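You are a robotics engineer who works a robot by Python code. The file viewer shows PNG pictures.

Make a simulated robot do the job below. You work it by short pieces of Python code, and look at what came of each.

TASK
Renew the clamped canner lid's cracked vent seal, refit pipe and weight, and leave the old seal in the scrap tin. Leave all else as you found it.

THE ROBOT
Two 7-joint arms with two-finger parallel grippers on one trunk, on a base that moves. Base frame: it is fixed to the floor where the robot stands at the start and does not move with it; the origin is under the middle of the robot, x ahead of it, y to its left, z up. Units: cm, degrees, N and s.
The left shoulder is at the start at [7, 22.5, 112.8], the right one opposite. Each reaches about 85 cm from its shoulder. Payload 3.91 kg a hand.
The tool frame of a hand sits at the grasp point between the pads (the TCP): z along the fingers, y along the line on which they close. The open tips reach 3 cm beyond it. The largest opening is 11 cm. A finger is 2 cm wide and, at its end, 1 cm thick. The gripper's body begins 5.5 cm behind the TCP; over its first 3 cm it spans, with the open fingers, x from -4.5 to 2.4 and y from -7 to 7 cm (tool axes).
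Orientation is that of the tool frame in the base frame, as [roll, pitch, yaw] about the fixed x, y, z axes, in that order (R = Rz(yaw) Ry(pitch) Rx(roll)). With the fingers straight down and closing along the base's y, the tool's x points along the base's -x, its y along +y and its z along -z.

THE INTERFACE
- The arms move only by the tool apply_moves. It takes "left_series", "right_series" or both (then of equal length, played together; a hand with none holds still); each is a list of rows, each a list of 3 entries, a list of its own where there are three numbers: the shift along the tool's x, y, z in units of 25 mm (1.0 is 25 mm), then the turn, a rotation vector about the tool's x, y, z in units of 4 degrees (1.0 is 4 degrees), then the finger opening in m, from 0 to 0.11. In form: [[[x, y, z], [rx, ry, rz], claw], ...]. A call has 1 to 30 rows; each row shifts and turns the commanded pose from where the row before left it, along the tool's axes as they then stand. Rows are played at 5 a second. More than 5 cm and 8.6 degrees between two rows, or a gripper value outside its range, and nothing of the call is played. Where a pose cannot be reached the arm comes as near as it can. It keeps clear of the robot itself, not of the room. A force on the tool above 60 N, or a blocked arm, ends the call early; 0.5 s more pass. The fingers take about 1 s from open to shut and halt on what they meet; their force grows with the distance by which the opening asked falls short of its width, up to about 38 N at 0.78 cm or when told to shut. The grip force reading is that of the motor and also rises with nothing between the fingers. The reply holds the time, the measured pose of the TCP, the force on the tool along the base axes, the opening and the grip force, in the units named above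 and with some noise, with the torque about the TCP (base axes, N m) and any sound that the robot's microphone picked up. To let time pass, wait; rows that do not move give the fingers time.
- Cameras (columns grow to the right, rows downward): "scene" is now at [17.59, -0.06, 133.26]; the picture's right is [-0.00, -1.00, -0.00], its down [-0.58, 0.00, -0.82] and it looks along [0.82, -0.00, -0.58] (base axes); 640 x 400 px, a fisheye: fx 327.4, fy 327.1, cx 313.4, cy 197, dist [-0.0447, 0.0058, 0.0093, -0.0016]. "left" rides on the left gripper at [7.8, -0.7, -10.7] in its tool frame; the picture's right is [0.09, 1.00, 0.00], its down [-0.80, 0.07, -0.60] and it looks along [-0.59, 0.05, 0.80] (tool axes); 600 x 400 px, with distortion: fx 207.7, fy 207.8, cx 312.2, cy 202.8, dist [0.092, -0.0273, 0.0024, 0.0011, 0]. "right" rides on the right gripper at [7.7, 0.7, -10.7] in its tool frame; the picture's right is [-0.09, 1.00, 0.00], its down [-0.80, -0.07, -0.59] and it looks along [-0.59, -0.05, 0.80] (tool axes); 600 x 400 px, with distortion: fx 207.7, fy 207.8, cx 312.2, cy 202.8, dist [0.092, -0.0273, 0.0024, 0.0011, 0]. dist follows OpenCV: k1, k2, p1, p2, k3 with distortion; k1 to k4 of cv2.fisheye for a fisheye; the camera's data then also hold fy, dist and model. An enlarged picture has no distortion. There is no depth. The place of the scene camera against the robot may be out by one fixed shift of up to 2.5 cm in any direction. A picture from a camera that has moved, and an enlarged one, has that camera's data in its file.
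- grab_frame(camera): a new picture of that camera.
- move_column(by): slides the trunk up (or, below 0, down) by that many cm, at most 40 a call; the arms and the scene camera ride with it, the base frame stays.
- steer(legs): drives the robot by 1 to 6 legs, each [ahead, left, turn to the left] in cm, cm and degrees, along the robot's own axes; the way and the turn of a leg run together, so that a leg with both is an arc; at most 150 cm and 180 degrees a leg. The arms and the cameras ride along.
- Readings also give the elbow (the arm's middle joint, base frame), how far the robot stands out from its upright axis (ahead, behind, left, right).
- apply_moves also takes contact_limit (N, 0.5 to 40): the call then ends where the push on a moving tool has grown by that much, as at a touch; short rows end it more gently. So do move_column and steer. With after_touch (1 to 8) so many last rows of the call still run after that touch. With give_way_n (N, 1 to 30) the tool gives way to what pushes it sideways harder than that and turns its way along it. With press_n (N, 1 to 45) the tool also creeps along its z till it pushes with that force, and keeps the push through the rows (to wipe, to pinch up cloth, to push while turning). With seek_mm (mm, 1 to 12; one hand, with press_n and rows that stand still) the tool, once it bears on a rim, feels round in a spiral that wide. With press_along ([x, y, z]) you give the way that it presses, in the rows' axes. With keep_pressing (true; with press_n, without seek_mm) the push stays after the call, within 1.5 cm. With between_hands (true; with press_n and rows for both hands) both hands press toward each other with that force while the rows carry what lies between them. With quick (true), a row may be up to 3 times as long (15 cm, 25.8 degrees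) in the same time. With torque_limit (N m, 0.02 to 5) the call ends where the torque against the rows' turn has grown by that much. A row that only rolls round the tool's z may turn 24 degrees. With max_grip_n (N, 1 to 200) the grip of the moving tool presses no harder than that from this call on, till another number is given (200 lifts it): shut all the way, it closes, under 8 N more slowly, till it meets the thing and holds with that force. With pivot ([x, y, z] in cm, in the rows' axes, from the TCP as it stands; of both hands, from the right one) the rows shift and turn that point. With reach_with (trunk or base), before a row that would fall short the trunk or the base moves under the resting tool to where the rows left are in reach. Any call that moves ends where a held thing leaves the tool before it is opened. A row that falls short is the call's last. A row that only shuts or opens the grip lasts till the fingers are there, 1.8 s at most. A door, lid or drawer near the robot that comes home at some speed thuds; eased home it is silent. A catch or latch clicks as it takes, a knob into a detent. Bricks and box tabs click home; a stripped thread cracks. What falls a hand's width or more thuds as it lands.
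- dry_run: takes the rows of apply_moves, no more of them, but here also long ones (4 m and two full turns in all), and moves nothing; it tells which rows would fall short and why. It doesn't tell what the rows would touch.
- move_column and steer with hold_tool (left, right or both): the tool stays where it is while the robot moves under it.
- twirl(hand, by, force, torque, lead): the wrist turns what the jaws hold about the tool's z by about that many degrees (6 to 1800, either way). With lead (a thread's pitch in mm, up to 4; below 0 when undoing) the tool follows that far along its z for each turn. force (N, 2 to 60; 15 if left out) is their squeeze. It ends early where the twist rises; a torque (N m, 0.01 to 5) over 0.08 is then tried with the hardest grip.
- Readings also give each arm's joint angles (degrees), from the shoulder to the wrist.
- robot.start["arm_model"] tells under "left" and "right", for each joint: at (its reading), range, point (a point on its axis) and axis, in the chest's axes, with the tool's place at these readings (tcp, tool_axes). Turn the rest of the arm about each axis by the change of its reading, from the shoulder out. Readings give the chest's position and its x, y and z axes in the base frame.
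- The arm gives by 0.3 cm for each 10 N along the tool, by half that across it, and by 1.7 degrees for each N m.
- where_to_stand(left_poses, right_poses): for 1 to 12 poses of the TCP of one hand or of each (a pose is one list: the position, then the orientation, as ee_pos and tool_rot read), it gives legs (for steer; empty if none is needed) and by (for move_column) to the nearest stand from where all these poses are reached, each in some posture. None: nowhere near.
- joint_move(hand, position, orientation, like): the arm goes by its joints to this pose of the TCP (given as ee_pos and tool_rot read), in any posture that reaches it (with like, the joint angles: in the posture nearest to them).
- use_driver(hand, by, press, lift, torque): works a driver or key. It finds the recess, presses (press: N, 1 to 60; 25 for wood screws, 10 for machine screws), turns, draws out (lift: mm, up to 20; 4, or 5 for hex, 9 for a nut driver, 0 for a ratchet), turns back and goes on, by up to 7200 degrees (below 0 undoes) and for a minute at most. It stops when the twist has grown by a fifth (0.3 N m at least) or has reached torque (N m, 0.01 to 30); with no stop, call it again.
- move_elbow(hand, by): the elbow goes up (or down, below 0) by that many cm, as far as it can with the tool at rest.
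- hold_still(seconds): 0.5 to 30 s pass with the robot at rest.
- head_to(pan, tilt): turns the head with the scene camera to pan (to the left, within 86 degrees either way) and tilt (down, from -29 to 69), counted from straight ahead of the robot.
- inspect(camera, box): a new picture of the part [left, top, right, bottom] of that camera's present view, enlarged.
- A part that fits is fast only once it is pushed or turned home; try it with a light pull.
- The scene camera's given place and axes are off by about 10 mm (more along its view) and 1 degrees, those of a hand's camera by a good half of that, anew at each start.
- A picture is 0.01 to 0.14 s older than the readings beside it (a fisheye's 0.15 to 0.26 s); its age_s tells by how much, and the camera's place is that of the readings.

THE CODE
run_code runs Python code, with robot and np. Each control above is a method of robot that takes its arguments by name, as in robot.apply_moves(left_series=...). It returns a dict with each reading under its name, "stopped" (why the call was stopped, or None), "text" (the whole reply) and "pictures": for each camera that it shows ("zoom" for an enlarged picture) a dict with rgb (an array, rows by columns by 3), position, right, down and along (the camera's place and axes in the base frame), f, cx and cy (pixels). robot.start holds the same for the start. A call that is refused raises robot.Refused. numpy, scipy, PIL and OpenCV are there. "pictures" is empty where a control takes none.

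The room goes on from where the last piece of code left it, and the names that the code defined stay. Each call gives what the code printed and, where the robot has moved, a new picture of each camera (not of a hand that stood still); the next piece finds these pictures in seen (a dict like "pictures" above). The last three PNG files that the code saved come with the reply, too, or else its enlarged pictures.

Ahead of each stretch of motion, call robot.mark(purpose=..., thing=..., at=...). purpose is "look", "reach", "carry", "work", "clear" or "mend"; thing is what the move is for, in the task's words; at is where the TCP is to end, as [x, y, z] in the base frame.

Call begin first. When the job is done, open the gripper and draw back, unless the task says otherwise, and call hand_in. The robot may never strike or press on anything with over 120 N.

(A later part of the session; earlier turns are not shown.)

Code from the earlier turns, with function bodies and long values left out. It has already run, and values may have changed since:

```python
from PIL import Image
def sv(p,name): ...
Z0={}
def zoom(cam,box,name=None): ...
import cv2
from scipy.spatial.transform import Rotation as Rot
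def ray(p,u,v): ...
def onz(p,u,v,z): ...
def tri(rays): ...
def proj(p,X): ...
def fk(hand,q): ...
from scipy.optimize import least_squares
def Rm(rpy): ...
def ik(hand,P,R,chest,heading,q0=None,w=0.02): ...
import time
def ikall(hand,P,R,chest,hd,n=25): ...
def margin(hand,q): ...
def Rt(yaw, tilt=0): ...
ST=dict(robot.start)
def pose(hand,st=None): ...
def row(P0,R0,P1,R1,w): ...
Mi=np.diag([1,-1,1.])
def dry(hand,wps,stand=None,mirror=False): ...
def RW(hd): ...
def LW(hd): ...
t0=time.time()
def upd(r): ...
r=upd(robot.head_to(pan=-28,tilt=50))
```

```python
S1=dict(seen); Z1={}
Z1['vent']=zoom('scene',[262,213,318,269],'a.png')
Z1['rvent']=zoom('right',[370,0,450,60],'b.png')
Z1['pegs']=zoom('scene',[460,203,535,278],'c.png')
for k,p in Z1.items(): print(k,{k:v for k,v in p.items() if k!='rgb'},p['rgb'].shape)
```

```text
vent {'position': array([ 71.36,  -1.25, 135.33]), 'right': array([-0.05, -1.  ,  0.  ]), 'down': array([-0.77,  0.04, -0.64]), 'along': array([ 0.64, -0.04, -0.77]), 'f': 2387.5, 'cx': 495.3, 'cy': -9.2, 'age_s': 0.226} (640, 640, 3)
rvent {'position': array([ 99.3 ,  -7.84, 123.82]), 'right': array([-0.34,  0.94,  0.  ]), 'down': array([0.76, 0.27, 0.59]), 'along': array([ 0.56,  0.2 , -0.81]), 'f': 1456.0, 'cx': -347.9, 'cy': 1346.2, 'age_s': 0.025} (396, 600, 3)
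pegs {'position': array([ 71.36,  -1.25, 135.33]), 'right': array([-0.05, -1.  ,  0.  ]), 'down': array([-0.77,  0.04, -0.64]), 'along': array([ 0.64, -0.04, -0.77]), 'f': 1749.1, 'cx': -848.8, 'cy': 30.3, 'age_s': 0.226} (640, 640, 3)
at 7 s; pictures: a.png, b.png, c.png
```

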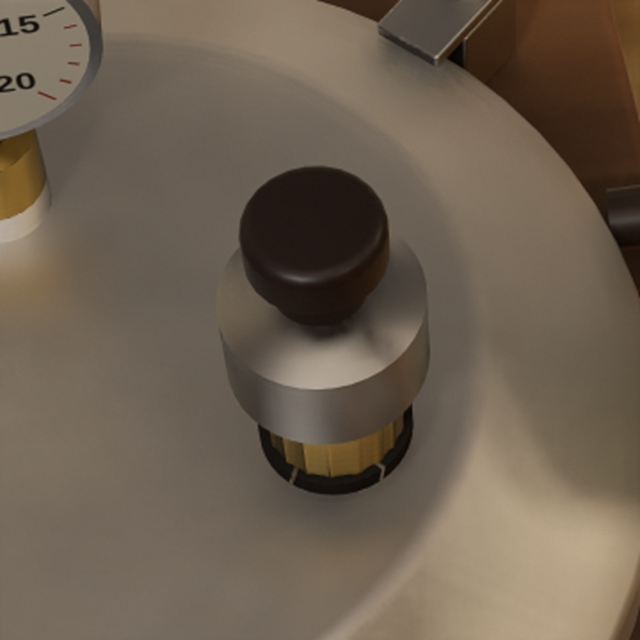

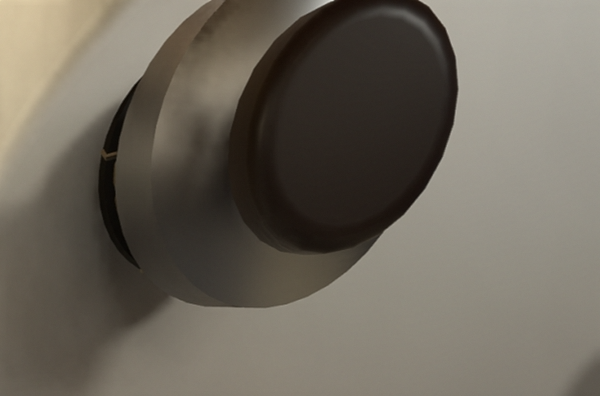

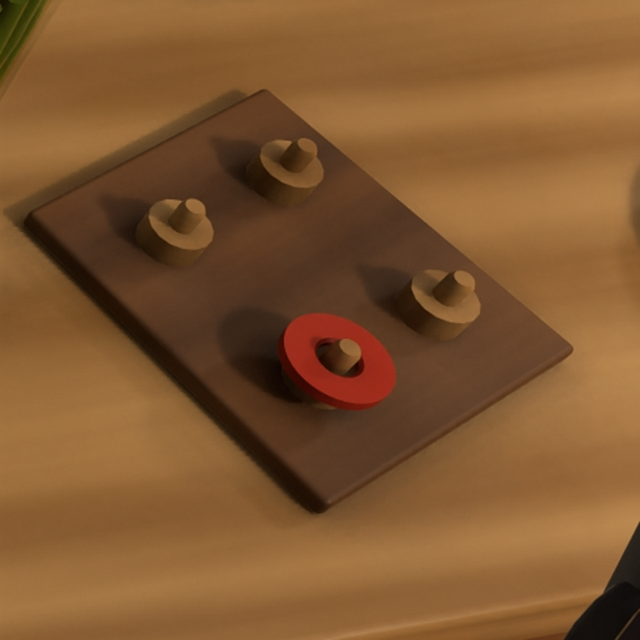

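```python
Z1['rf1']=zoom('right',[150,155,270,245],'a.png')
Z1['rf2']=zoom('right',[370,140,490,230],'b.png')
Z1['srf']=zoom('scene',[255,10,385,135],'c.png')
```

```text
at 7 s; pictures: a.png, b.png, c.png
```

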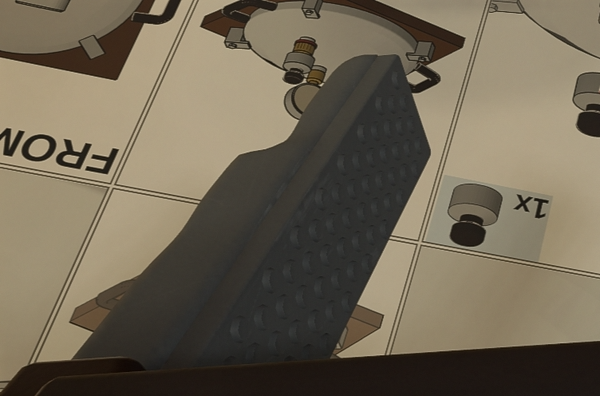

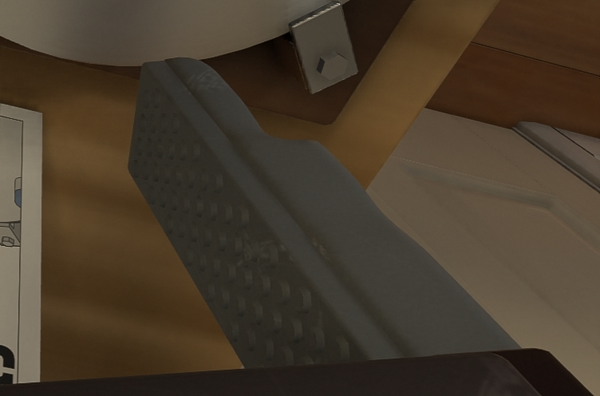

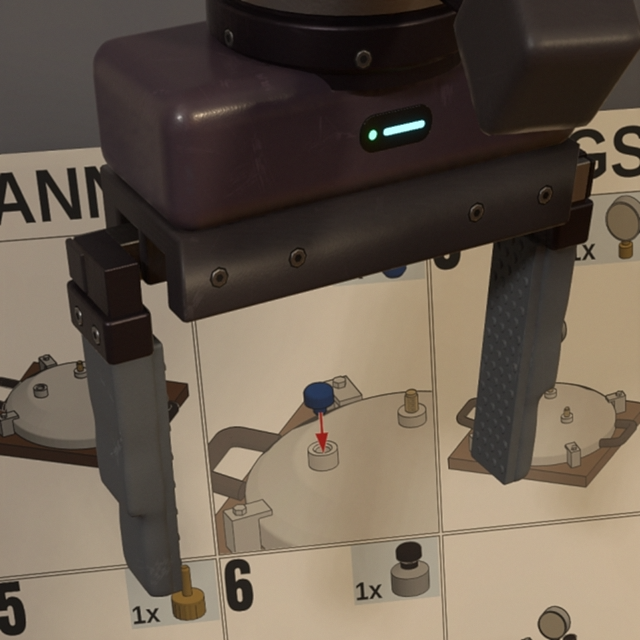

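```python
P,R=pose('right')
for k,pts in (('rf1',[(1,-5.5,3),(-1,-5.5,3)]),('rf2',[(1,5.5,3),(-1,5.5,3)]),('srf',[(1,5.5,3),(1,-5.5,3),(-1,-5.5,3)])):
    print(k,[proj(Z1[k],P+R@np.array(x)) for x in pts])
Z1['lid']=zoom('scene',[165,170,365,345],'a.png')
Z1['rlid']=zoom('right',[300,10,520,170],'b.png')
Z1['llid']=zoom('left',[0,0,225,150],'c.png')
ST1=dict(ST)
```

```text
rf1 [array([400.01,  63.78]), array([434.25, 163.73])]
rf2 [array([131.74,  73.27]), array([117.14, 181.44])]
srf [array([209.17, 618.04]), array([516.84, 516.52]), array([482.42, 485.2 ])]
at 7 s; pictures: a.png, b.png, c.png
```

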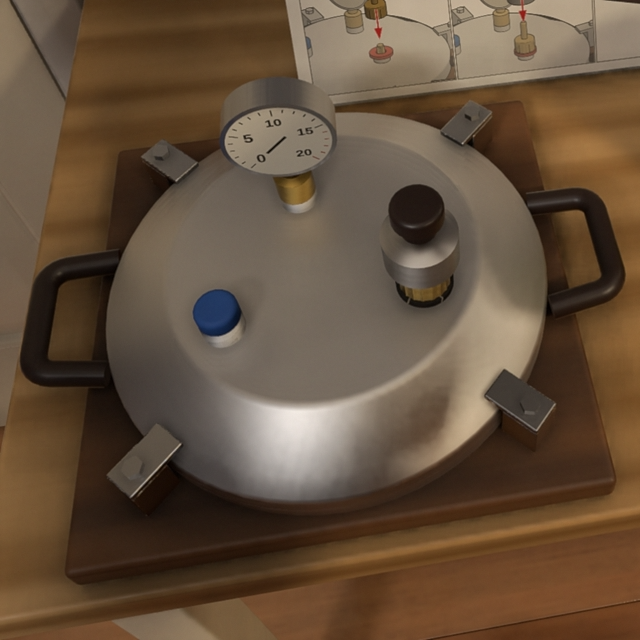

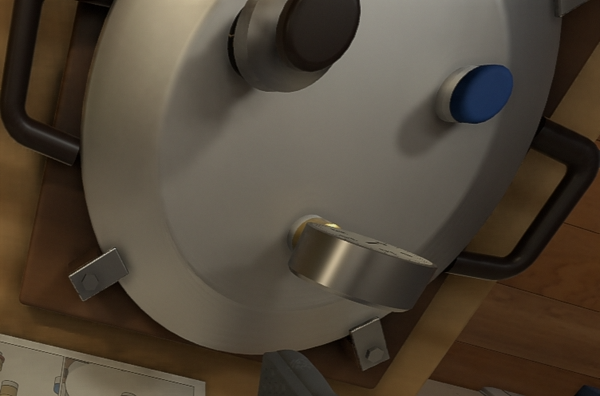

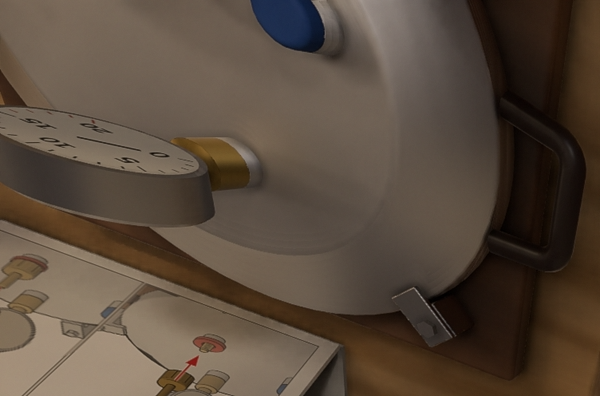

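```python
Z1['card']=zoom('scene',[225,25,450,200],'a.png')
Z1['rcard']=zoom('right',[90,95,375,250],'b.png')
Z1['lcard']=zoom('left',[0,85,135,200],'c.png')
```

```text
at 7 s; pictures: a.png, b.png, c.png
```

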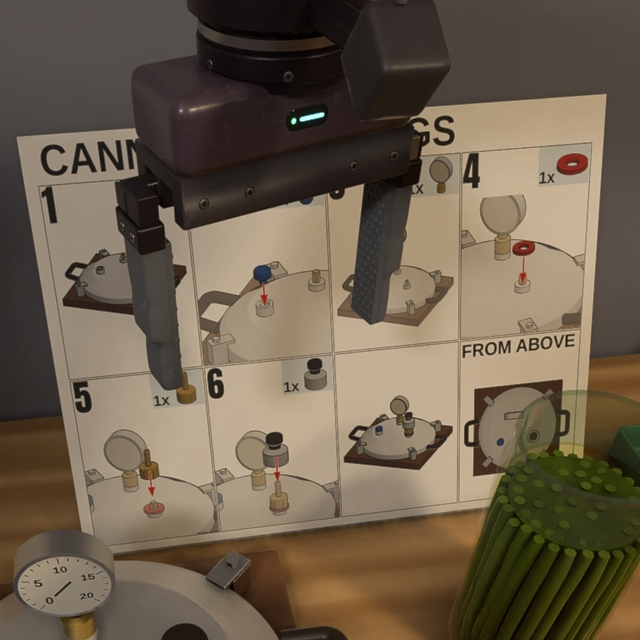

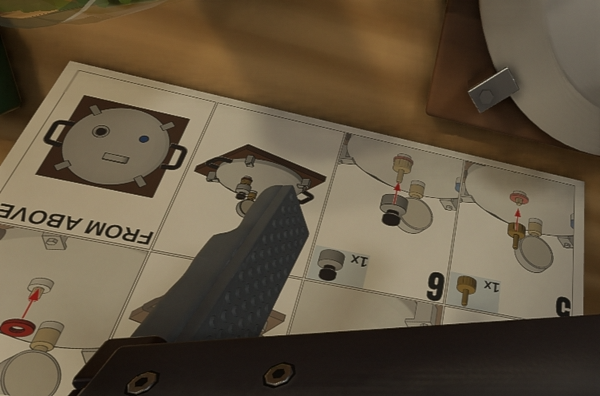

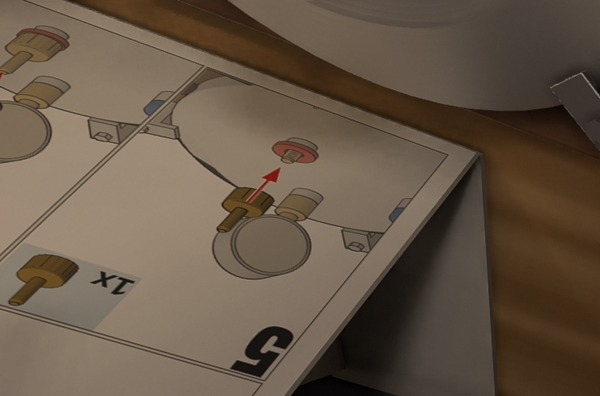

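```python
Z1['lf1']=zoom('left',[150,140,270,220])
Z1['lf2']=zoom('left',[365,155,485,235])
Z1['ls1']=zoom('left',[155,205,275,285])
Z1['ls2']=zoom('left',[370,215,490,295])
Z1['rs1']=zoom('right',[135,215,255,295])
Z1['rs2']=zoom('right',[365,205,485,285])
def side(keys,name,Z=Z1): Image.fromarray(np.hstack([Z[k]['rgb'] for k in keys])).save(name)
side(['lf1','lf2'],'a.png');side(['ls1','ls2'],'b.png');side(['rs1','rs2'],'c.png')
```

```text
at 7 s; pictures: a.png, b.png, c.png
```

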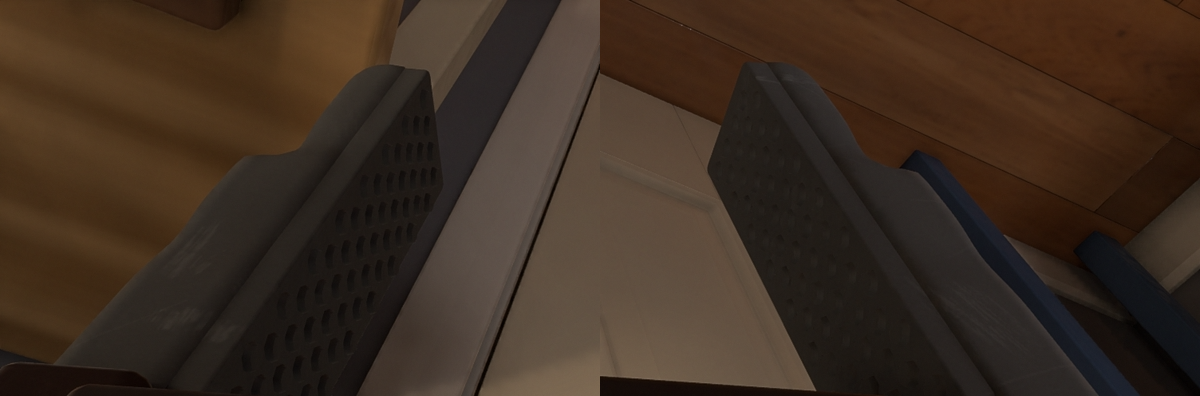

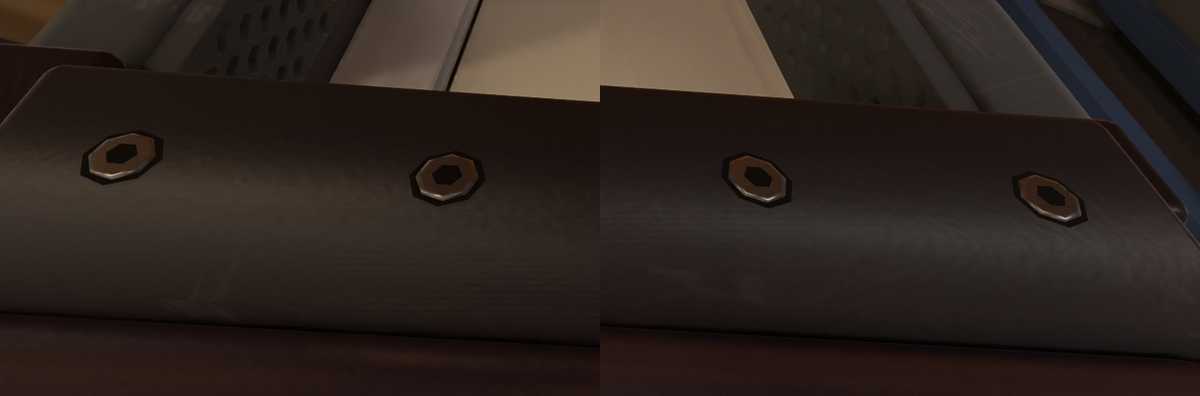

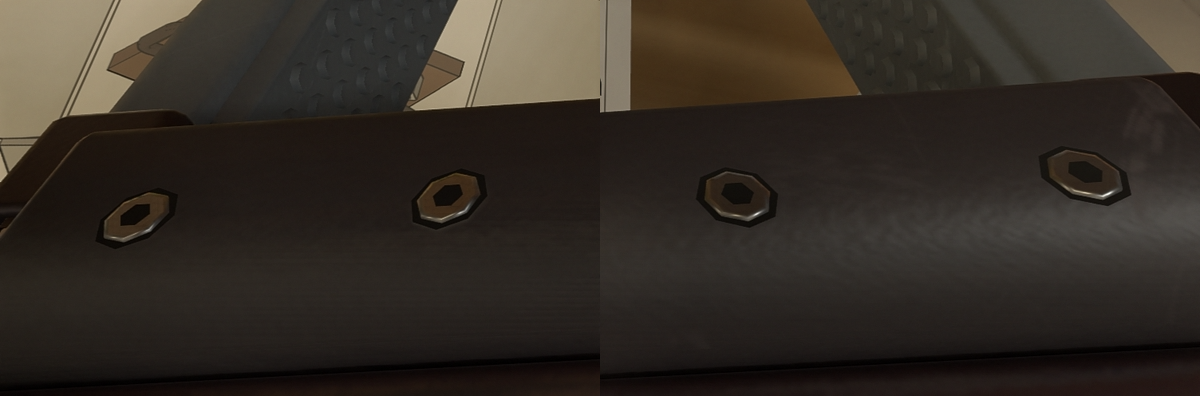

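```python
# views: (state id, camera, picture)
STATES={0:dict(robot.start),1:ST1}
OBS=[]   # (point name, state, cam, pic, u, v)
def ob(name,s,cam,pic,u,v,sig=1.5): OBS.append((name,s,cam,{k:x for k,x in pic.items() if k!='rgb'},u,v,sig))
def cam1(k): return 'right' if k in('rvent','rf1','rf2','rlid','rcard','rs1','rs2') else 'left' if k in('llid','lcard','lf1','lf2','ls1','ls2') else 'scene'
def o1(name,**kw):
    for k,(u,v) in kw.items():
        if k.startswith('z0'): ob(name,0,'left' if k=='z0lseal' else 'scene',Z0[k[2:]],u,v)
        else: ob(name,1,cam1(k),Z1[k],u,v)
o1('BR',lid=(474,115),rlid=(90,282),card=(236,562),rcard=(485,98),z0lid=(438,254),z0vent=(399,309))
o1('BRa',vent=(379,30),rcard=(520,89)); o1('BRb',vent=(437,60),rcard=(508,68))
o1('BL',lid=(161,149),rlid=(375,356),rf2=(335,67),llid=(424,328),z0lid=(159,270))
o1('blue',lid=(215,309),rlid=(486,93),z0lid=(219,310))
o1('knob',vent=(314,223),rvent=(362,113),z0vent=(320,233))
o1('ntail',lid=(285,138),llid=(77,138),rlid=(366,242),z0vent=(138,205)); o1('ntip',lid=(268,152),llid=(141,151),rlid=(388,243),z0vent=(110,234))
o1('a5',card=(152,497),rcard=(518,207),lcard=(280,167),z0vent=(257,259)); o1('a6',card=(277,481),rcard=(399,181),z0vent=(485,246))
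o1('g67',card=(341,516),rcard=(345,133)); o1('g78',card=(458,502),rcard=(216,103)); o1('g56',card=(218,532),rcard=(464,161),lcard=(204,67))
o1('m67',card=(334,352),rcard=(302,280)); o1('m78',card=(460,340),rcard=(149,251))
o1('pegred',pegs=(349,348),z0pegs=(337,332),z0lseal=(260,203)); o1('pegR',pegs=(464,279),z0pegs=(439,308),z0lseal=(173,223))
o1('pegB',pegs=(307,146),z0pegs=(331,246),z0lseal=(301,294)); o1('pegL',pegs=(194,206),z0pegs=(232,270),z0lseal=(388,275))
o1('pbnear',pegs=(323,506),z0pegs=(318,437),z0lseal=(303,97))
o1('FR',lid=(530,406),z0lid=(481,389),z0vent=(469,540)); o1('FL',lid=(131,465),z0lid=(146,410))
# hand-fixed points: ('right','f',sx,sy) pad corners, ('right','s',k,sy) screws
o1(('right','f',1,-1),rf1=(400,55),srf=(505,484)); o1(('right','f',-1,-1),rf1=(431,152),srf=(471,455))
o1(('right','f',1,1),rf2=(142,63),srf=(182,590)); o1(('right','f',-1,1),rf2=(128,169))
o1(('left','f',1,-1),lf1=(429,70)); o1(('left','f',-1,-1),lf1=(443,186)); o1(('left','f',1,1),lf2=(145,62)); o1(('left','f',-1,1),lf2=(107,169))
o1(('right','s',1,-1),rs1=(135,216),srf=(545,195),z0rh=(349,368)); o1(('right','s',0,-1),rs1=(448,195),srf=(477,212),z0rh=(305,368))
o1(('right','s',0,1),rs2=(137,194),srf=(297,257),z0rh=(191,369)); o1(('right','s',1,1),rs2=(486,172),srf=(219,277),z0rh=(136,369))
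o1(('left','s',1,-1),ls1=(121,154),z0lh=(458,382)); o1(('left','s',0,-1),ls1=(447,175),z0lh=(406,383))
o1(('left','s',0,1),ls2=(158,177),z0lh=(279,385)); o1(('left','s',1,1),ls2=(451,196),z0lh=(227,385))
CAMS=['scene','left','right']; CAL={c:np.zeros(6) for c in CAMS}; CAL['shift']=np.zeros(3); PTS={}
def corr(p,cam,st=None,cal=None,extra=None):
    cal=cal or CAL; st=st or ST
    Rc=np.c_[p['right'],p['down'],p['along']]; c=cal[cam] if extra is None else cal[cam]+extra
    pos=np.array(p['position'])+Rc@c[:3]
    if cam=='scene': pos=pos+Rm([0,0,st['robot x, y, heading'][2]])@cal['shift']
    Rc=Rc@Rot.from_rotvec(np.radians(c[3:])).as_matrix()
    q=dict(p); q.update(position=pos,right=Rc[:,0],down=Rc[:,1],along=Rc[:,2]); return q
G0=np.array([1,0,3,2.2,2.3,4.4,-6.4]); GS=np.array([.05,.05,.1,.4,1,1,1.]); G=G0.copy()
def handpt(n,st,g):
    P,R=pose(n[0],st)
    x=[n[2]*g[0],n[3]*(st[n[0]+'_width']/2+g[1]),g[2]] if n[1]=='f' else [g[3],n[3]*g[4+n[2]],g[6]]
    return P+R@np.array(x)
def BA(verbose=True):
    global G,EX
    names=sorted({o[0] for o in OBS if isinstance(o[0],str)})
    for n in names:
        if n not in PTS: PTS[n]=tri([ray(corr(o[3],o[2],STATES[o[1]]),o[4],o[5]) for o in OBS if o[0]==n])[0]
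    views=sorted({(o[1],o[2]) for o in OBS})
    def unpack(x):
        cal={c:x[6*i:6*i+6] for i,c in enumerate(CAMS)}; cal['shift']=x[18:21]; g=x[21:28]
        ex={v:x[28+6*i:34+6*i] for i,v in enumerate(views)}; k=28+6*len(views)
        return cal,g,ex,{n:x[k+3*i:k+3*i+3] for i,n in enumerate(names)}
    def f(x):
        cal,g,ex,pts=unpack(x); r=[]; cache={}
        for n,s,cam,p,u,v,sig in OBS:
            own=(not isinstance(n,str)) and n[0]==cam
            key=(s,cam,own)
            if key not in cache: cache[key]=corr(p,cam,STATES[s],cal,None if own else ex[(s,cam)])
            q=cache[key]; X=(pts[n] if isinstance(n,str) else handpt(n,STATES[s],g))-q['position']; z=X@q['along']
            r+=[(p['cx']+p['f']*(X@q['right'])/z-u)/sig,(p['cy']+p['f']*(X@q['down'])/z-v)/sig]
        pr=[cal['scene']/[.8,.8,1.2,.8,.8,.8],cal['left']/[.4,.4,.6,.5,.5,.5],cal['right']/[.4,.4,.6,.5,.5,.5],cal['shift']/1.0,(g-G0)/GS]+[ex[v]/[.05,.05,.05,.06,.06,.06] for v in views]
        return np.r_[r,np.concatenate(pr)]
    x0=np.r_[np.concatenate([CAL[c] for c in CAMS]),CAL['shift'],G,np.zeros(6*len(views)),np.concatenate([PTS[n] for n in names])]
    s=least_squares(f,x0,loss='soft_l1',f_scale=2,max_nfev=25)
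    cal,G,EX,pts=unpack(s.x); CAL.update(cal); PTS.update(pts)
    cov=np.linalg.inv(s.jac.T@s.jac); _,_,_,sd=unpack(np.sqrt(np.diag(cov)))
    res=s.fun[:2*len(OBS)].reshape(-1,2)
    if verbose:
        print('rms',res.std()); print(CAL); print('G',G)
        for o,e in zip(OBS,res):
            if np.linalg.norm(e)>2.2: print('  big',o[0],o[1],o[2],e*o[6])
        for n in names: print(n,PTS[n],sd[n])
BA(); print(EX)
```

```text
rms 1.041068050276032
{'scene': array([ 0.65,  0.89, -0.04,  0.42, -0.55,  0.39]), 'left': array([ 0.03,  0.52, -0.59,  0.16,  0.04, -0.33]), 'right': array([-0.1 ,  0.54, -0.19,  0.58,  0.11,  0.05]), 'shift': array([ 0.46, -0.57, -0.55])}
G [ 0.96  0.08  2.64  2.34  2.52  4.59 -6.76]
  big ntip 1 right [-6.54  0.38]
  big m78 1 scene [-2.18 -4.34]
  big m78 1 right [-0.5  -3.82]
  big pbnear 0 scene [-0.96  3.51]
  big FR 1 scene [1.29 7.59]
  big FL 1 scene [ 6.78 -0.09]
  big FL 0 scene [4.69 0.15]
  big ('right', 's', 1, 1) 0 scene [7.26 0.63]
  big ('left', 's', 1, 1) 0 scene [-3.4  -0.22]
BL [105.74  15.9   91.82] [0.09 0.07 0.25]
BR [107.67  -2.98  91.8 ] [0.11 0.06 0.26]
BRa [106.47  -0.94  91.43] [0.15 0.05 0.3 ]
BRb [105.49  -2.25  91.44] [0.14 0.05 0.3 ]
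FL [86.94 13.69 91.71] [0.13 0.18 0.28]
FR [88.27 -4.95 91.95] [0.43 0.06 0.35]
a5 [115.43   3.1   90.83] [0.13 0.07 0.26]
a6 [116.34  -6.85  90.96] [0.2  0.08 0.28]
blue [93.26 10.24 94.75] [0.08 0.07 0.25]
g56 [114.22  -2.06  87.82] [0.14 0.1  0.28]
g67 [114.87 -11.97  88.49] [0.31 0.12 0.51]
g78 [115.74 -21.65  88.68] [0.35 0.22 0.55]
knob [ 94.79   0.   100.49] [0.07 0.04 0.24]
m67 [120.24 -11.18 100.57] [0.64 0.15 0.66]
m78 [120.52 -20.26 101.11] [0.88 0.43 0.83]
ntail [100.18   6.63  99.34] [0.08 0.05 0.24]
ntip [99.99  7.82 98.35] [0.09 0.07 0.25]
pbnear [ 91.51 -36.45  86.86] [0.13 0.11 0.26]
pegB [102.36 -40.15  89.18] [0.16 0.13 0.26]
pegL [100.35 -35.61  89.19] [0.15 0.11 0.26]
pegR [ 97.31 -42.5   89.12] [0.15 0.13 0.26]
pegred [ 95.18 -37.85  89.27] [0.14 0.11 0.26]
{(0, 'left'): array([-0.  ,  0.01, -0.01, -0.01, -0.  , -0.03]), (0, 'scene'): array([ 0.09,  0.02,  0.02, -0.05, -0.03,  0.07]), (1, 'left'): array([-0.01, -0.03, -0.05,  0.03, -0.04,  0.02]), (1, 'right'): array([ 0.02, -0.06,  0.05,  0.03,  0.02,  0.05]), (1, 'scene'): array([-0.01, -0.01, -0.02,  0.05,  0.02, -0.07])}
at 7 s; pictures: none, as the robot has not moved
```

```python
G0[2]=2.7; GS[2]=0.3
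BA(False); print(G,PTS['knob'],PTS['pegred'])
def circ(c,r,n=72): 
    a=np.linspace(0,2*np.pi,n,endpoint=False); return np.array(c)+r*np.c_[np.cos(a),np.sin(a),0*a]
def over(p,sets,name=None,gain=1.0):
    im=np.clip(p['rgb']*float(gain),0,255).astype(np.uint8).copy()
    cols=[(0,255,0),(0,255,255),(255,0,255),(255,255,0),(255,128,0),(0,128,255)]
    for i,s in enumerate(sets):
        for X in np.atleast_2d(s):
            u,v=proj(p,X)
            if abs(u)<5000 and abs(v)<5000: cv2.circle(im,(int(round(u)),int(round(v))),1,cols[i%6],-1)
    if name: Image.fromarray(im).save(name)
    return im
def side_rz(p,u,v,axis):  # silhouette point -> radius, height about a vertical axis
    o,d=ray(p,u,v); t=((np.array(axis)[:2]-o[:2])@d[:2])/(d[:2]@d[:2]); X=o+t*d
    return np.array([np.linalg.norm(X[:2]-np.array(axis)[:2]),X[2]])
K=PTS['knob']; p0=corr(Z0['vent'],'scene',STATES[0]); p1=corr(Z1['vent'],'scene',ST1)
for n,(u,v) in dict(knobL=(283,238),knobR=(357,236),knobLb=(284,255),neckL=(295,283),bodyLt=(267,308),bodyRt=(376,306),bodyLb=(269,348),bodyRb=(375,346),nutL=(285,385),nutR=(360,385),sealLt=(281,408),sealRt=(365,406),sealLb=(281,417)).items(): print(n,side_rz(p0,u,v,K))
for n,(u,v) in dict(knobL=(239,232),knobR=(389,226),bodyLt=(216,305),bodyRt=(428,300),bodyRb=(431,352),sealL=(258,428),sealR=(413,424)).items(): print(n,side_rz(p1,u,v,K))
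Z1['jar']=zoom('scene',[390,120,520,250],'b.png'); Z1['front']=zoom('scene',[330,200,480,350],'c.png')
st=[circ([K[0],K[1],z],r) for z,r in [(100.3,1.3),(97.5,1.95),(95.9,1.95),(93.5,1.53),(93.15,1.53)]]
Image.fromarray(np.hstack([over(p0,st),over(p1,st)])).save('a.png')
```

```text
[ 0.96  0.07  2.92  2.32  2.52  4.6  -6.46] [ 94.86   0.03 100.09] [ 95.11 -37.84  88.94]
knobL [ 1.25 99.94]
knobR [ 1.29 99.97]
knobLb [ 1.23 99.33]
neckL [ 0.87 98.29]
bodyLt [ 1.87 97.39]
bodyRt [ 1.93 97.4 ]
bodyLb [ 1.85 95.88]
bodyRb [ 1.88 95.89]
nutL [ 1.32 94.43]
nutR [ 1.34 94.38]
sealLt [ 1.49 93.54]
sealRt [ 1.52 93.56]
sealLb [ 1.5  93.18]
knobL [  1.31 100.2 ]
knobR [ 1.26 99.8 ]
bodyLt [ 1.91 98.17]
bodyRt [ 1.86 97.43]
bodyRb [ 1.86 95.65]
sealL [ 1.55 93.67]
sealR [ 1.43 93.01]
at 7 s; pictures: b.png, c.png, a.png
```

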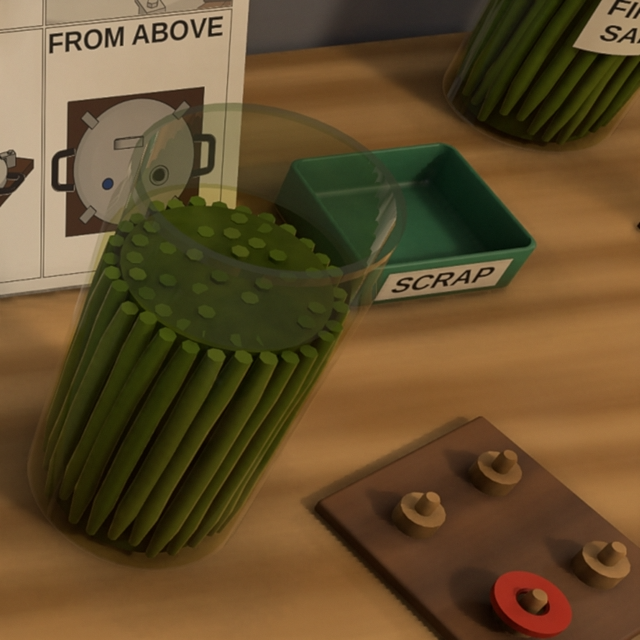

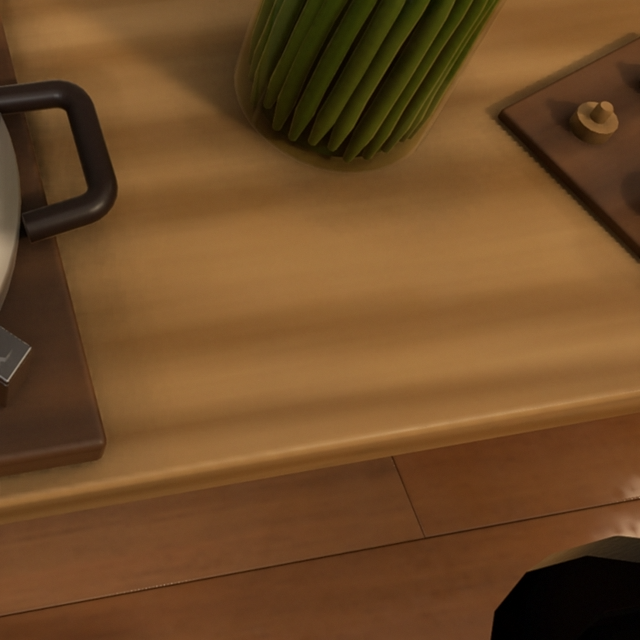

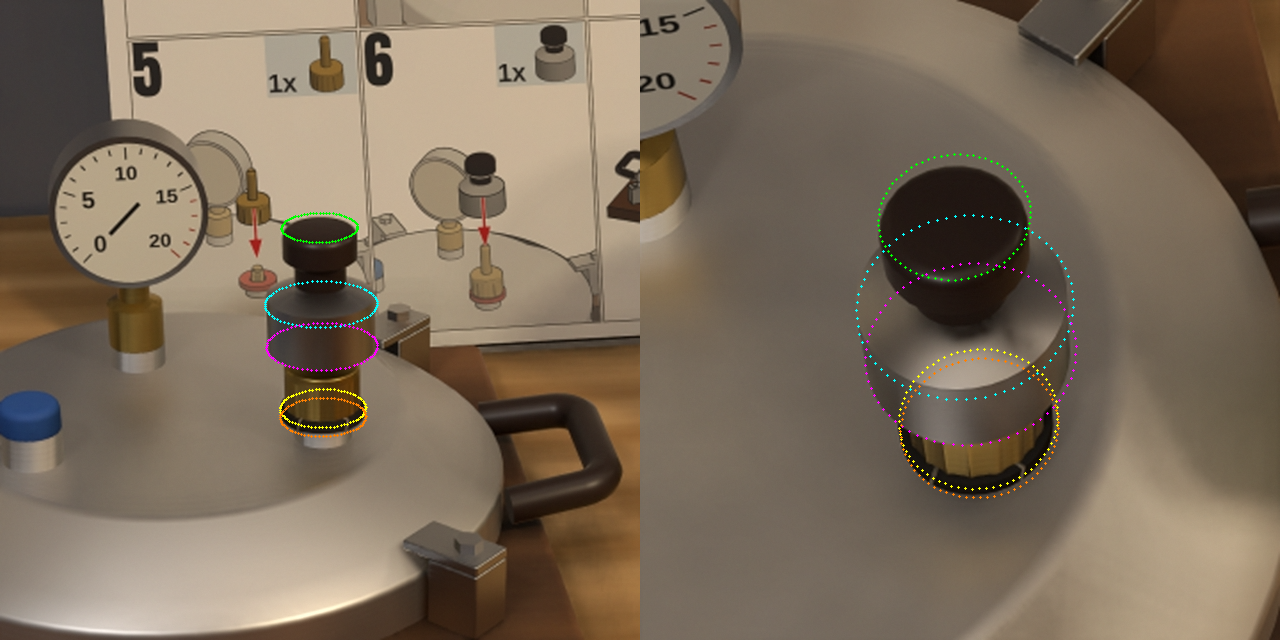

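```python
c0=lambda k:corr(Z0[k],'scene',STATES[0]); c1=lambda k:corr(Z1[k],cam1(k),ST1)
print('jar top',tri([ray(c0('jar'),308,157),ray(c1('jar'),270,193)]))
for a,b in [((118,38),(295,159)),((318,27),(446,143)),((404,97),(537,248))]: print('tin',tri([ray(c0('pegs'),*a),ray(c1('jar'),*b)]))
print('board foot',tri([ray(c0('lid'),553,488),ray(c1('front'),102,459)]))
print('peg board foot',tri([ray(c0('pegs'),318,449),ray(c1('pegs'),321,514)]))
print('table edge',onz(c1('front'),20,500,86),onz(c1('front'),620,388,86),'handle',onz(c1('front'),117,190,90))
def dry(hand,wps):
    P,R=pose(hand); rows=[]
    for P1,R1 in wps: rows.append(row(P,R,P1,R1,5)); P,R=np.array(P1,float),R1
    return robot.dry_run(**{hand+'_series':rows})['text'][:200]
V=np.array([94.86,0.03]); at=lambda xy,z:np.array([xy[0],xy[1],z],float)
for yaw in (25,40,55):
    print(yaw,dry('right',[(at(V,106),Rt(yaw)),(at(V,99),Rt(yaw)),(at(V,95.7),Rt(yaw)),(at(V,105),Rt(yaw))]))
for sp in [(93,-18),(95,-18.5),(96,-20),(94,-28),(95,-28),(109,-42),(110,-14)]:
    print(sp,dry('right',[(at(V,106),Rt(45)),(at(V,99),Rt(45)),(at(V,105),Rt(45)),(at(sp,104),Rt(20)),(at(sp,89.3),Rt(20))]))
for yaw in (-10,-25,-60): print('L',yaw,dry('left',[(at(V,105),Rt(yaw)),(at(V,96.5),Rt(yaw))]))
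```

```text
jar top (array([102.71, -23.4 , 105.27]), [0.06, 0.06])
tin (array([122.55, -37.27,  89.48]), [0.07, 0.07])
tin (array([123.67, -46.7 ,  89.33]), [0.13, 0.13])
tin (array([114.63, -47.25,  89.71]), [0.14, 0.14])
board foot (array([85.84, -9.06, 86.59]), [0.07, 0.07])
peg board foot (array([ 91.2 , -36.41,  86.36]), [0.07, 0.07])
table edge [84.6  -5.51 86.  ] [ 87.68 -31.82  86.  ] handle [ 96.37 -10.88  90.  ]
25 right hand would fall short: row 2, 3, 4 (row 2: joint 5, 7 at its end (1 is at the shoulder); short by 7.1 cm and 0.0 degrees; the last pose is in reach with the trunk moved by -5.0 cm; with reach_wi
40 every row is in reach
55 every row is in reach
(93, -18) right hand would fall short: row 4, 5 (row 4: joint 4, 5 at its end (1 is at the shoulder); short by 4.7 cm and 6.0 degrees; the last pose is in reach with the trunk moved by 5.0 cm; with reach_with t
(95, -18.5) right hand would fall short: row 5 (row 5: joint 4, 5 at its end (1 is at the shoulder); short by 11.0 cm and 0.0 degrees; another posture of the arm reaches the last pose; with reach_with the robot l
(96, -20) every row is in reach
(94, -28) right hand would fall short: row 4, 5 (row 4: joint 4, 5 at its end (1 is at the shoulder); short by 10.6 cm and 9.0 degrees; another posture of the arm reaches the last pose; with reach_with the robo
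(95, -28) every row is in reach
(109, -42) every row is in reach
(110, -14) every row is in reach
L -10 every row is in reach
L -25 every row is in reach
L -60 every row is in reach
at 7 s; pictures: scene
```

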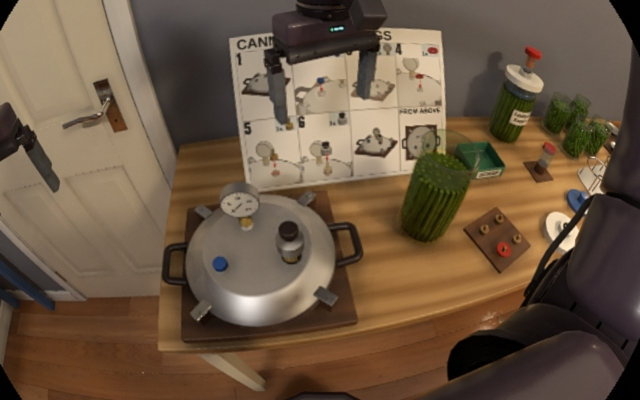

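```python
from scipy.spatial.transform import Slerp
from scipy.interpolate import PchipInterpolator
WID={'left':11.0,'right':11.0}
def plan(hand,wps,v=3.6,wv=6.5,n=None,start=None,smooth=True):
    """wps: (P,R,width). Returns rows along a smooth, eased path and the poses."""
    P0,R0=start or pose(hand)
    Ps=np.array([P0]+[w[0] for w in wps],float); Rs=Rot.from_matrix([R0]+[w[1] for w in wps]); Ws=[WID[hand]]+[w[2] for w in wps]
    d=[max(np.linalg.norm(Ps[i+1]-Ps[i])/v,np.degrees((Rs[i].inv()*Rs[i+1]).magnitude())/wv,1e-3) for i in range(len(wps))]
    s=np.r_[0,np.cumsum(d)]
    f=PchipInterpolator(s,Ps) if smooth else (lambda t:np.array([np.interp(t,s,Ps[:,k]) for k in range(3)]))
    sl=Slerp(s,Rs); n=n or int(np.ceil(s[-1]+1.8))
    w=np.array([min(1,(i+1)/3,(n-i)/3) for i in range(n)]); ts=np.minimum(np.cumsum(w)/w.sum()*s[-1],s[-1])
    rows=[];poses=[];P,R=P0,R0
    for t in ts:
        P1,R1=f(t),sl(t).as_matrix(); rows.append(row(P,R,P1,R1,np.interp(t,s,Ws))); poses.append((P1,R1)); P,R=P1,R1
    return rows,poses
def rep(r,hands=('left','right')):
    print('t',r['time'],'stopped:',r['stopped'])
    for h in hands: print(' ',h,r[h+'_ee_pos'],r[h+'_tool_rot'],'F',r[h+'_ft_force'],'M',r[h+'_moment'],'w',r[h+'_width'],'g',r[h+'_grasp_force'],'q',r[h+'_joint angles'])
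    for l in r['text'].split('\n'):
        if not l.startswith(('left_','right_','time','trunk travel','robot x','stands out','chest','head pan')): print('  >',l)
def go(left=None,right=None,v=3.6,wv=6.5,check=True,dry_only=False,n=None,smooth=True,**kw):
    W={h:w for h,w in (('left',left),('right',right)) if w}
    n=n or max(len(plan(h,w,v,wv,smooth=smooth)[0]) for h,w in W.items())
    a={h+'_series':plan(h,w,v,wv,n,smooth=smooth)[0] for h,w in W.items()}
    if check or dry_only:
        t=robot.dry_run(**a)['text']
        if dry_only or 'every row' not in t: print(n,'rows; dry:',t); return None
    r=upd(robot.apply_moves(**a,**kw))
    for h,w in W.items(): WID[h]=w[-1][2]
    rep(r,W.keys()); return r
robot.mark(purpose='reach',thing='weight',at=[94.86,0.03,99.2])
r=go(right=[(at(V+[1.5,-.7],108.5),Rt(43),7),(at(V,104.5),Rt(45),6.0)])
```

```text
t 8.9 stopped: None
  right [95.0, -0.05, 104.72] [179.9, -0.3, -135.4] F [-0.9, -0.2, 0.3] M [0.0, -0.05, 0.01] w 5.99 g 0.0 q [-35.1, 142.8, 58.9, 128.7, -67.7, 36.0, 157.0]
  > right joints allow a turn about the tool's z of: [10.0, -330.0]
at 9 s; pictures: scene, right
```

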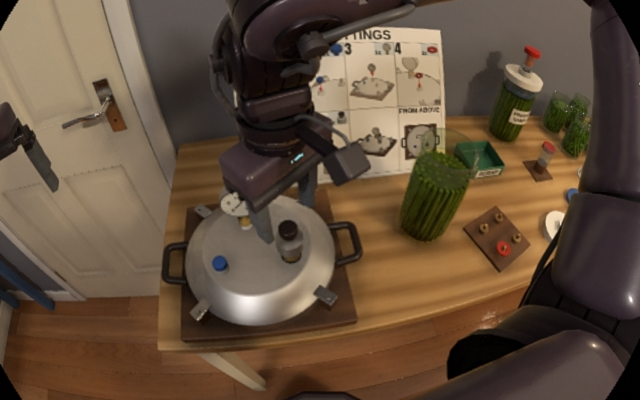

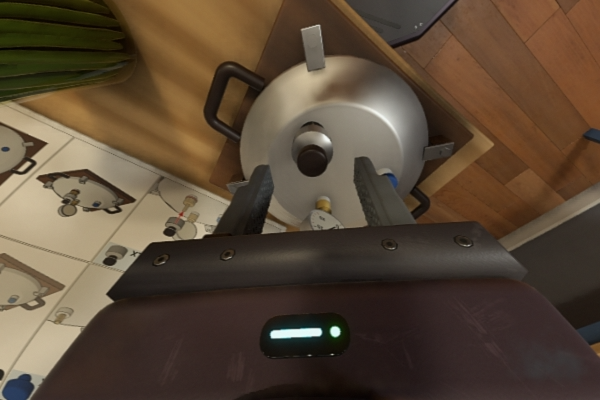

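```python
STATES[2]=dict(ST); Z2={}
Z2['r']=zoom('right',[245,105,385,198]); Z2['s']=zoom('scene',[245,180,335,270]); Z2['rw']=zoom('right',[205,15,475,195],'c.png')
def tips(hand,st=None): return [handpt((hand,'f',a,b),st or ST,G) for a in(1,-1) for b in (1,-1)]
st=[circ(at(V,z),r,36) for z,r in [(99.9,1.27),(97.4,1.88),(95.88,1.88),(93.55,1.5)]]+[tips('right'),[PTS['knob']]]
over(corr(Z2['r'],'right'),st,'a.png',1.3); over(corr(Z2['s'],'scene'),st,'b.png',1.2)
print([proj(corr(Z2['rw'],'right'),PTS[n]) for n in('FR','FL','BR')])
```

```text
[array([248.12,  50.96]), array([539.98, 303.62]), array([ 67.95, 385.17])]
at 9 s; pictures: c.png, a.png, b.png
```

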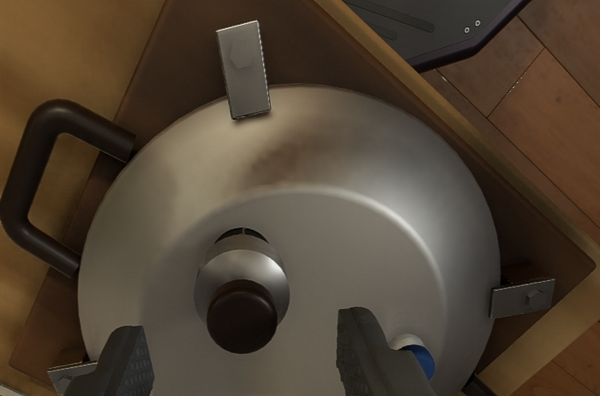

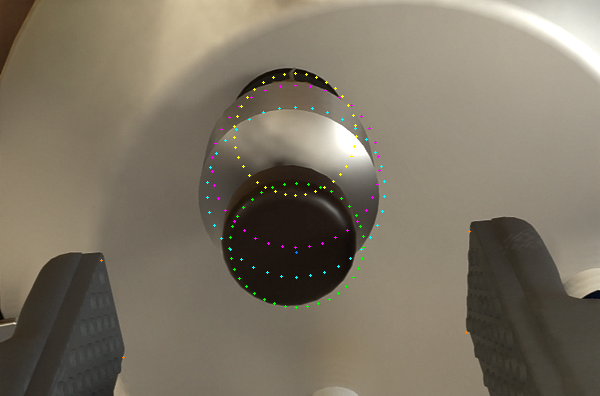

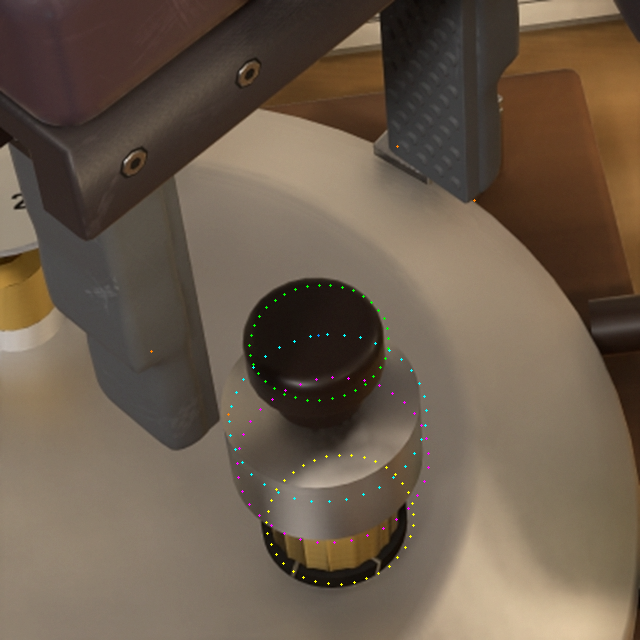

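```python
ob('knob',2,'right',Z2['r'],289,253); ob('knob',2,'scene',Z2['s'],314,333)
ob('FR',2,'right',Z2['rw'],243,54); ob('FL',2,'right',Z2['rw'],536,300)
for n,uv in [((1,-1),(101,255)),((-1,-1),(123,356)),((1,1),(472,222)),((-1,1),(467,327))]: ob(('right','f')+n,2,'right',Z2['r'],*uv)
for n,uv in [(('f',1,-1),(469,201)),(('f',-1,-1),(393,145)),(('f',1,1),(218,417)),(('s',0,1),(249,74)),(('s',1,1),(134,162))]: ob(('right',)+n,2,'scene',Z2['s'],*uv,sig=2.5)
BA(); print(EX)
```

```text
rms 0.8674291441305518
{'scene': array([ 0.28,  0.69, -0.05,  0.28, -0.46,  0.42]), 'left': array([ 0.01,  0.33, -0.33,  0.1 ,  0.1 , -0.32]), 'right': array([-0.09,  0.33,  0.08,  0.3 ,  0.04,  0.04]), 'shift': array([ 0.35, -0.89, -0.96])}
G [ 0.96  0.07  2.92  2.32  2.53  4.61 -6.44]
  big BR 1 scene [-1.5  -3.05]
  big ntip 1 scene [-3.13  1.12]
  big ntip 1 right [-6.83 -0.19]
  big pbnear 0 scene [-0.95  3.29]
  big ('right', 's', 1, 1) 0 scene [7.54 0.73]
  big ('right', 'f', 1, -1) 2 right [0.04 3.51]
  big ('right', 'f', 1, 1) 2 right [-2.09  7.23]
  big ('right', 'f', -1, 1) 2 right [-0.53  3.48]
BL [105.99  15.96  91.33] [0.08 0.06 0.26]
BR [107.96  -2.99  91.23] [0.1  0.06 0.26]
BRa [106.78  -0.95  90.75] [0.16 0.05 0.31]
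BRb [105.8   -2.27  90.77] [0.14 0.05 0.31]
FL [87.07 14.01 91.23] [0.08 0.07 0.26]
FR [88.9  -4.97 91.31] [0.07 0.04 0.25]
a5 [115.72   3.09  90.27] [0.12 0.06 0.26]
a6 [116.77  -6.9   90.32] [0.19 0.07 0.28]
blue [93.45 10.28 94.24] [0.07 0.06 0.26]
g56 [114.52  -2.09  87.25] [0.13 0.1  0.28]
g67 [115.65 -12.16  87.2 ] [0.31 0.12 0.5 ]
g78 [116.7  -22.19  87.15] [0.32 0.21 0.52]
knob [ 94.97   0.   100.06] [0.05 0.03 0.25]
m67 [122.19 -11.53  98.57] [0.52 0.12 0.52]
m78 [123.14 -21.51  98.58] [0.54 0.27 0.52]
ntail [100.36   6.65  98.88] [0.06 0.05 0.25]
ntip [100.18   7.84  97.88] [0.07 0.06 0.25]
pbnear [ 91.58 -36.54  86.4 ] [0.11 0.1  0.26]
pegB [102.45 -40.25  88.73] [0.13 0.11 0.26]
pegL [100.44 -35.69  88.74] [0.12 0.1  0.26]
pegR [ 97.4  -42.61  88.66] [0.12 0.11 0.26]
pegred [ 95.26 -37.94  88.82] [0.11 0.1  0.26]
{(0, 'left'): array([-0.01, -0.01, -0.  ,  0.03, -0.01,  0.02]), (0, 'scene'): array([-0.  ,  0.01,  0.01, -0.  , -0.04,  0.06]), (1, 'left'): array([ 0.  ,  0.01, -0.01, -0.01,  0.  , -0.01]), (1, 'right'): array([-0.03, -0.02,  0.07,  0.01, -0.02, -0.02]), (1, 'scene'): array([-0.02,  0.  , -0.01,  0.04,  0.01, -0.06]), (2, 'right'): array([ 0.04, -0.01, -0.02,  0.  ,  0.02,  0.02]), (2, 'scene'): array([ 0.03, -0.01, -0.  , -0.04,  0.02,  0.  ])}
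at 9 s; pictures: none, as the robot has not moved
```

```python
V=np.array([94.97,0.0])
def grip(hand,w,n=1,**kw):
    r=upd(robot.apply_moves(**{hand+'_series':[[[0,0,0],[0,0,0],w/100]]*n},**kw)); WID[hand]=w; rep(r,[hand]); return r
r=go(right=[(at(V,99.3),Rt(45),5.2)],v=2.0)
if r and not r['stopped']: r=grip('right',0,max_grip_n=18)
```

```text
t 10.4 stopped: None
  right [94.78, -0.13, 99.27] [179.9, 0.4, -134.9] F [-0.9, -0.6, 0.5] M [-0.02, 0.01, 0.02] w 5.28 g 0.1 q [-43.0, 142.9, 56.8, 131.1, -64.5, 25.5, 158.9]
  > right joints allow a turn about the tool's z of: [10.0, -330.0]
t 12.1 stopped: None
  right [94.8, -0.15, 99.22] [-179.5, 0.3, -134.6] F [2.6, -0.5, -0.6] M [0.0, -0.02, 0.01] w 3.74 g 19.4 q [-42.9, 143.3, 56.8, 131.2, -64.6, 25.2, 159.0]
  > right joints allow a turn about the tool's z of: [10.0, -330.0]
at 12 s; pictures: scene, right
```

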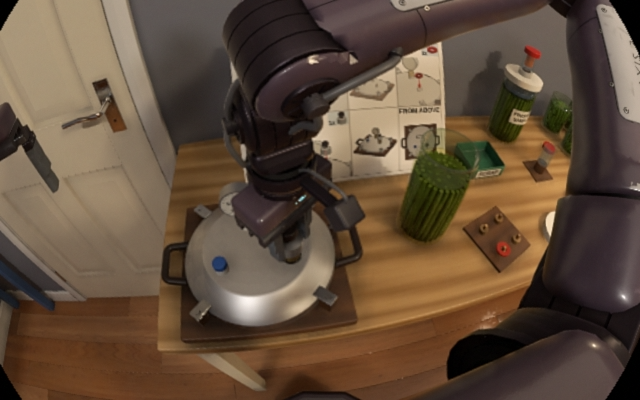

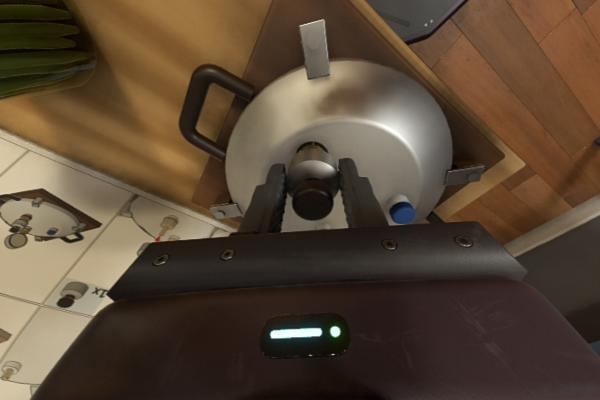

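```python
STATES[3]=dict(ST); Z3={}
Z3['r']=zoom('right',[245,132,385,225],'a.png'); Z3['s']=zoom('scene',[262,213,318,269])
WG=pose('right')
robot.mark(purpose='carry',thing='weight, to the table',at=[108.5,-41.5,89.8])
P,R=pose('right')
r=go(right=[(P+[0,0,4.5],R,0)],v=1.2,contact_limit=15)
STATES[4]=dict(ST); Z4={}
Z4['r']=zoom('right',[245,112,385,225],'b.png'); Z4['s']=zoom('scene',[255,195,325,269],'c.png')
```

```text
t 14.4 stopped: None
  right [94.84, -0.05, 103.51] [-179.6, 0.3, -134.6] F [0.0, 0.0, -0.9] M [-0.02, 0.02, 0.03] w 3.74 g 18.9 q [-37.0, 142.5, 59.3, 129.8, -67.6, 33.3, 157.3]
  > right joints allow a turn about the tool's z of: [10.0, -330.0]
at 14 s; pictures: scene, right, a.png, b.png, c.png
```

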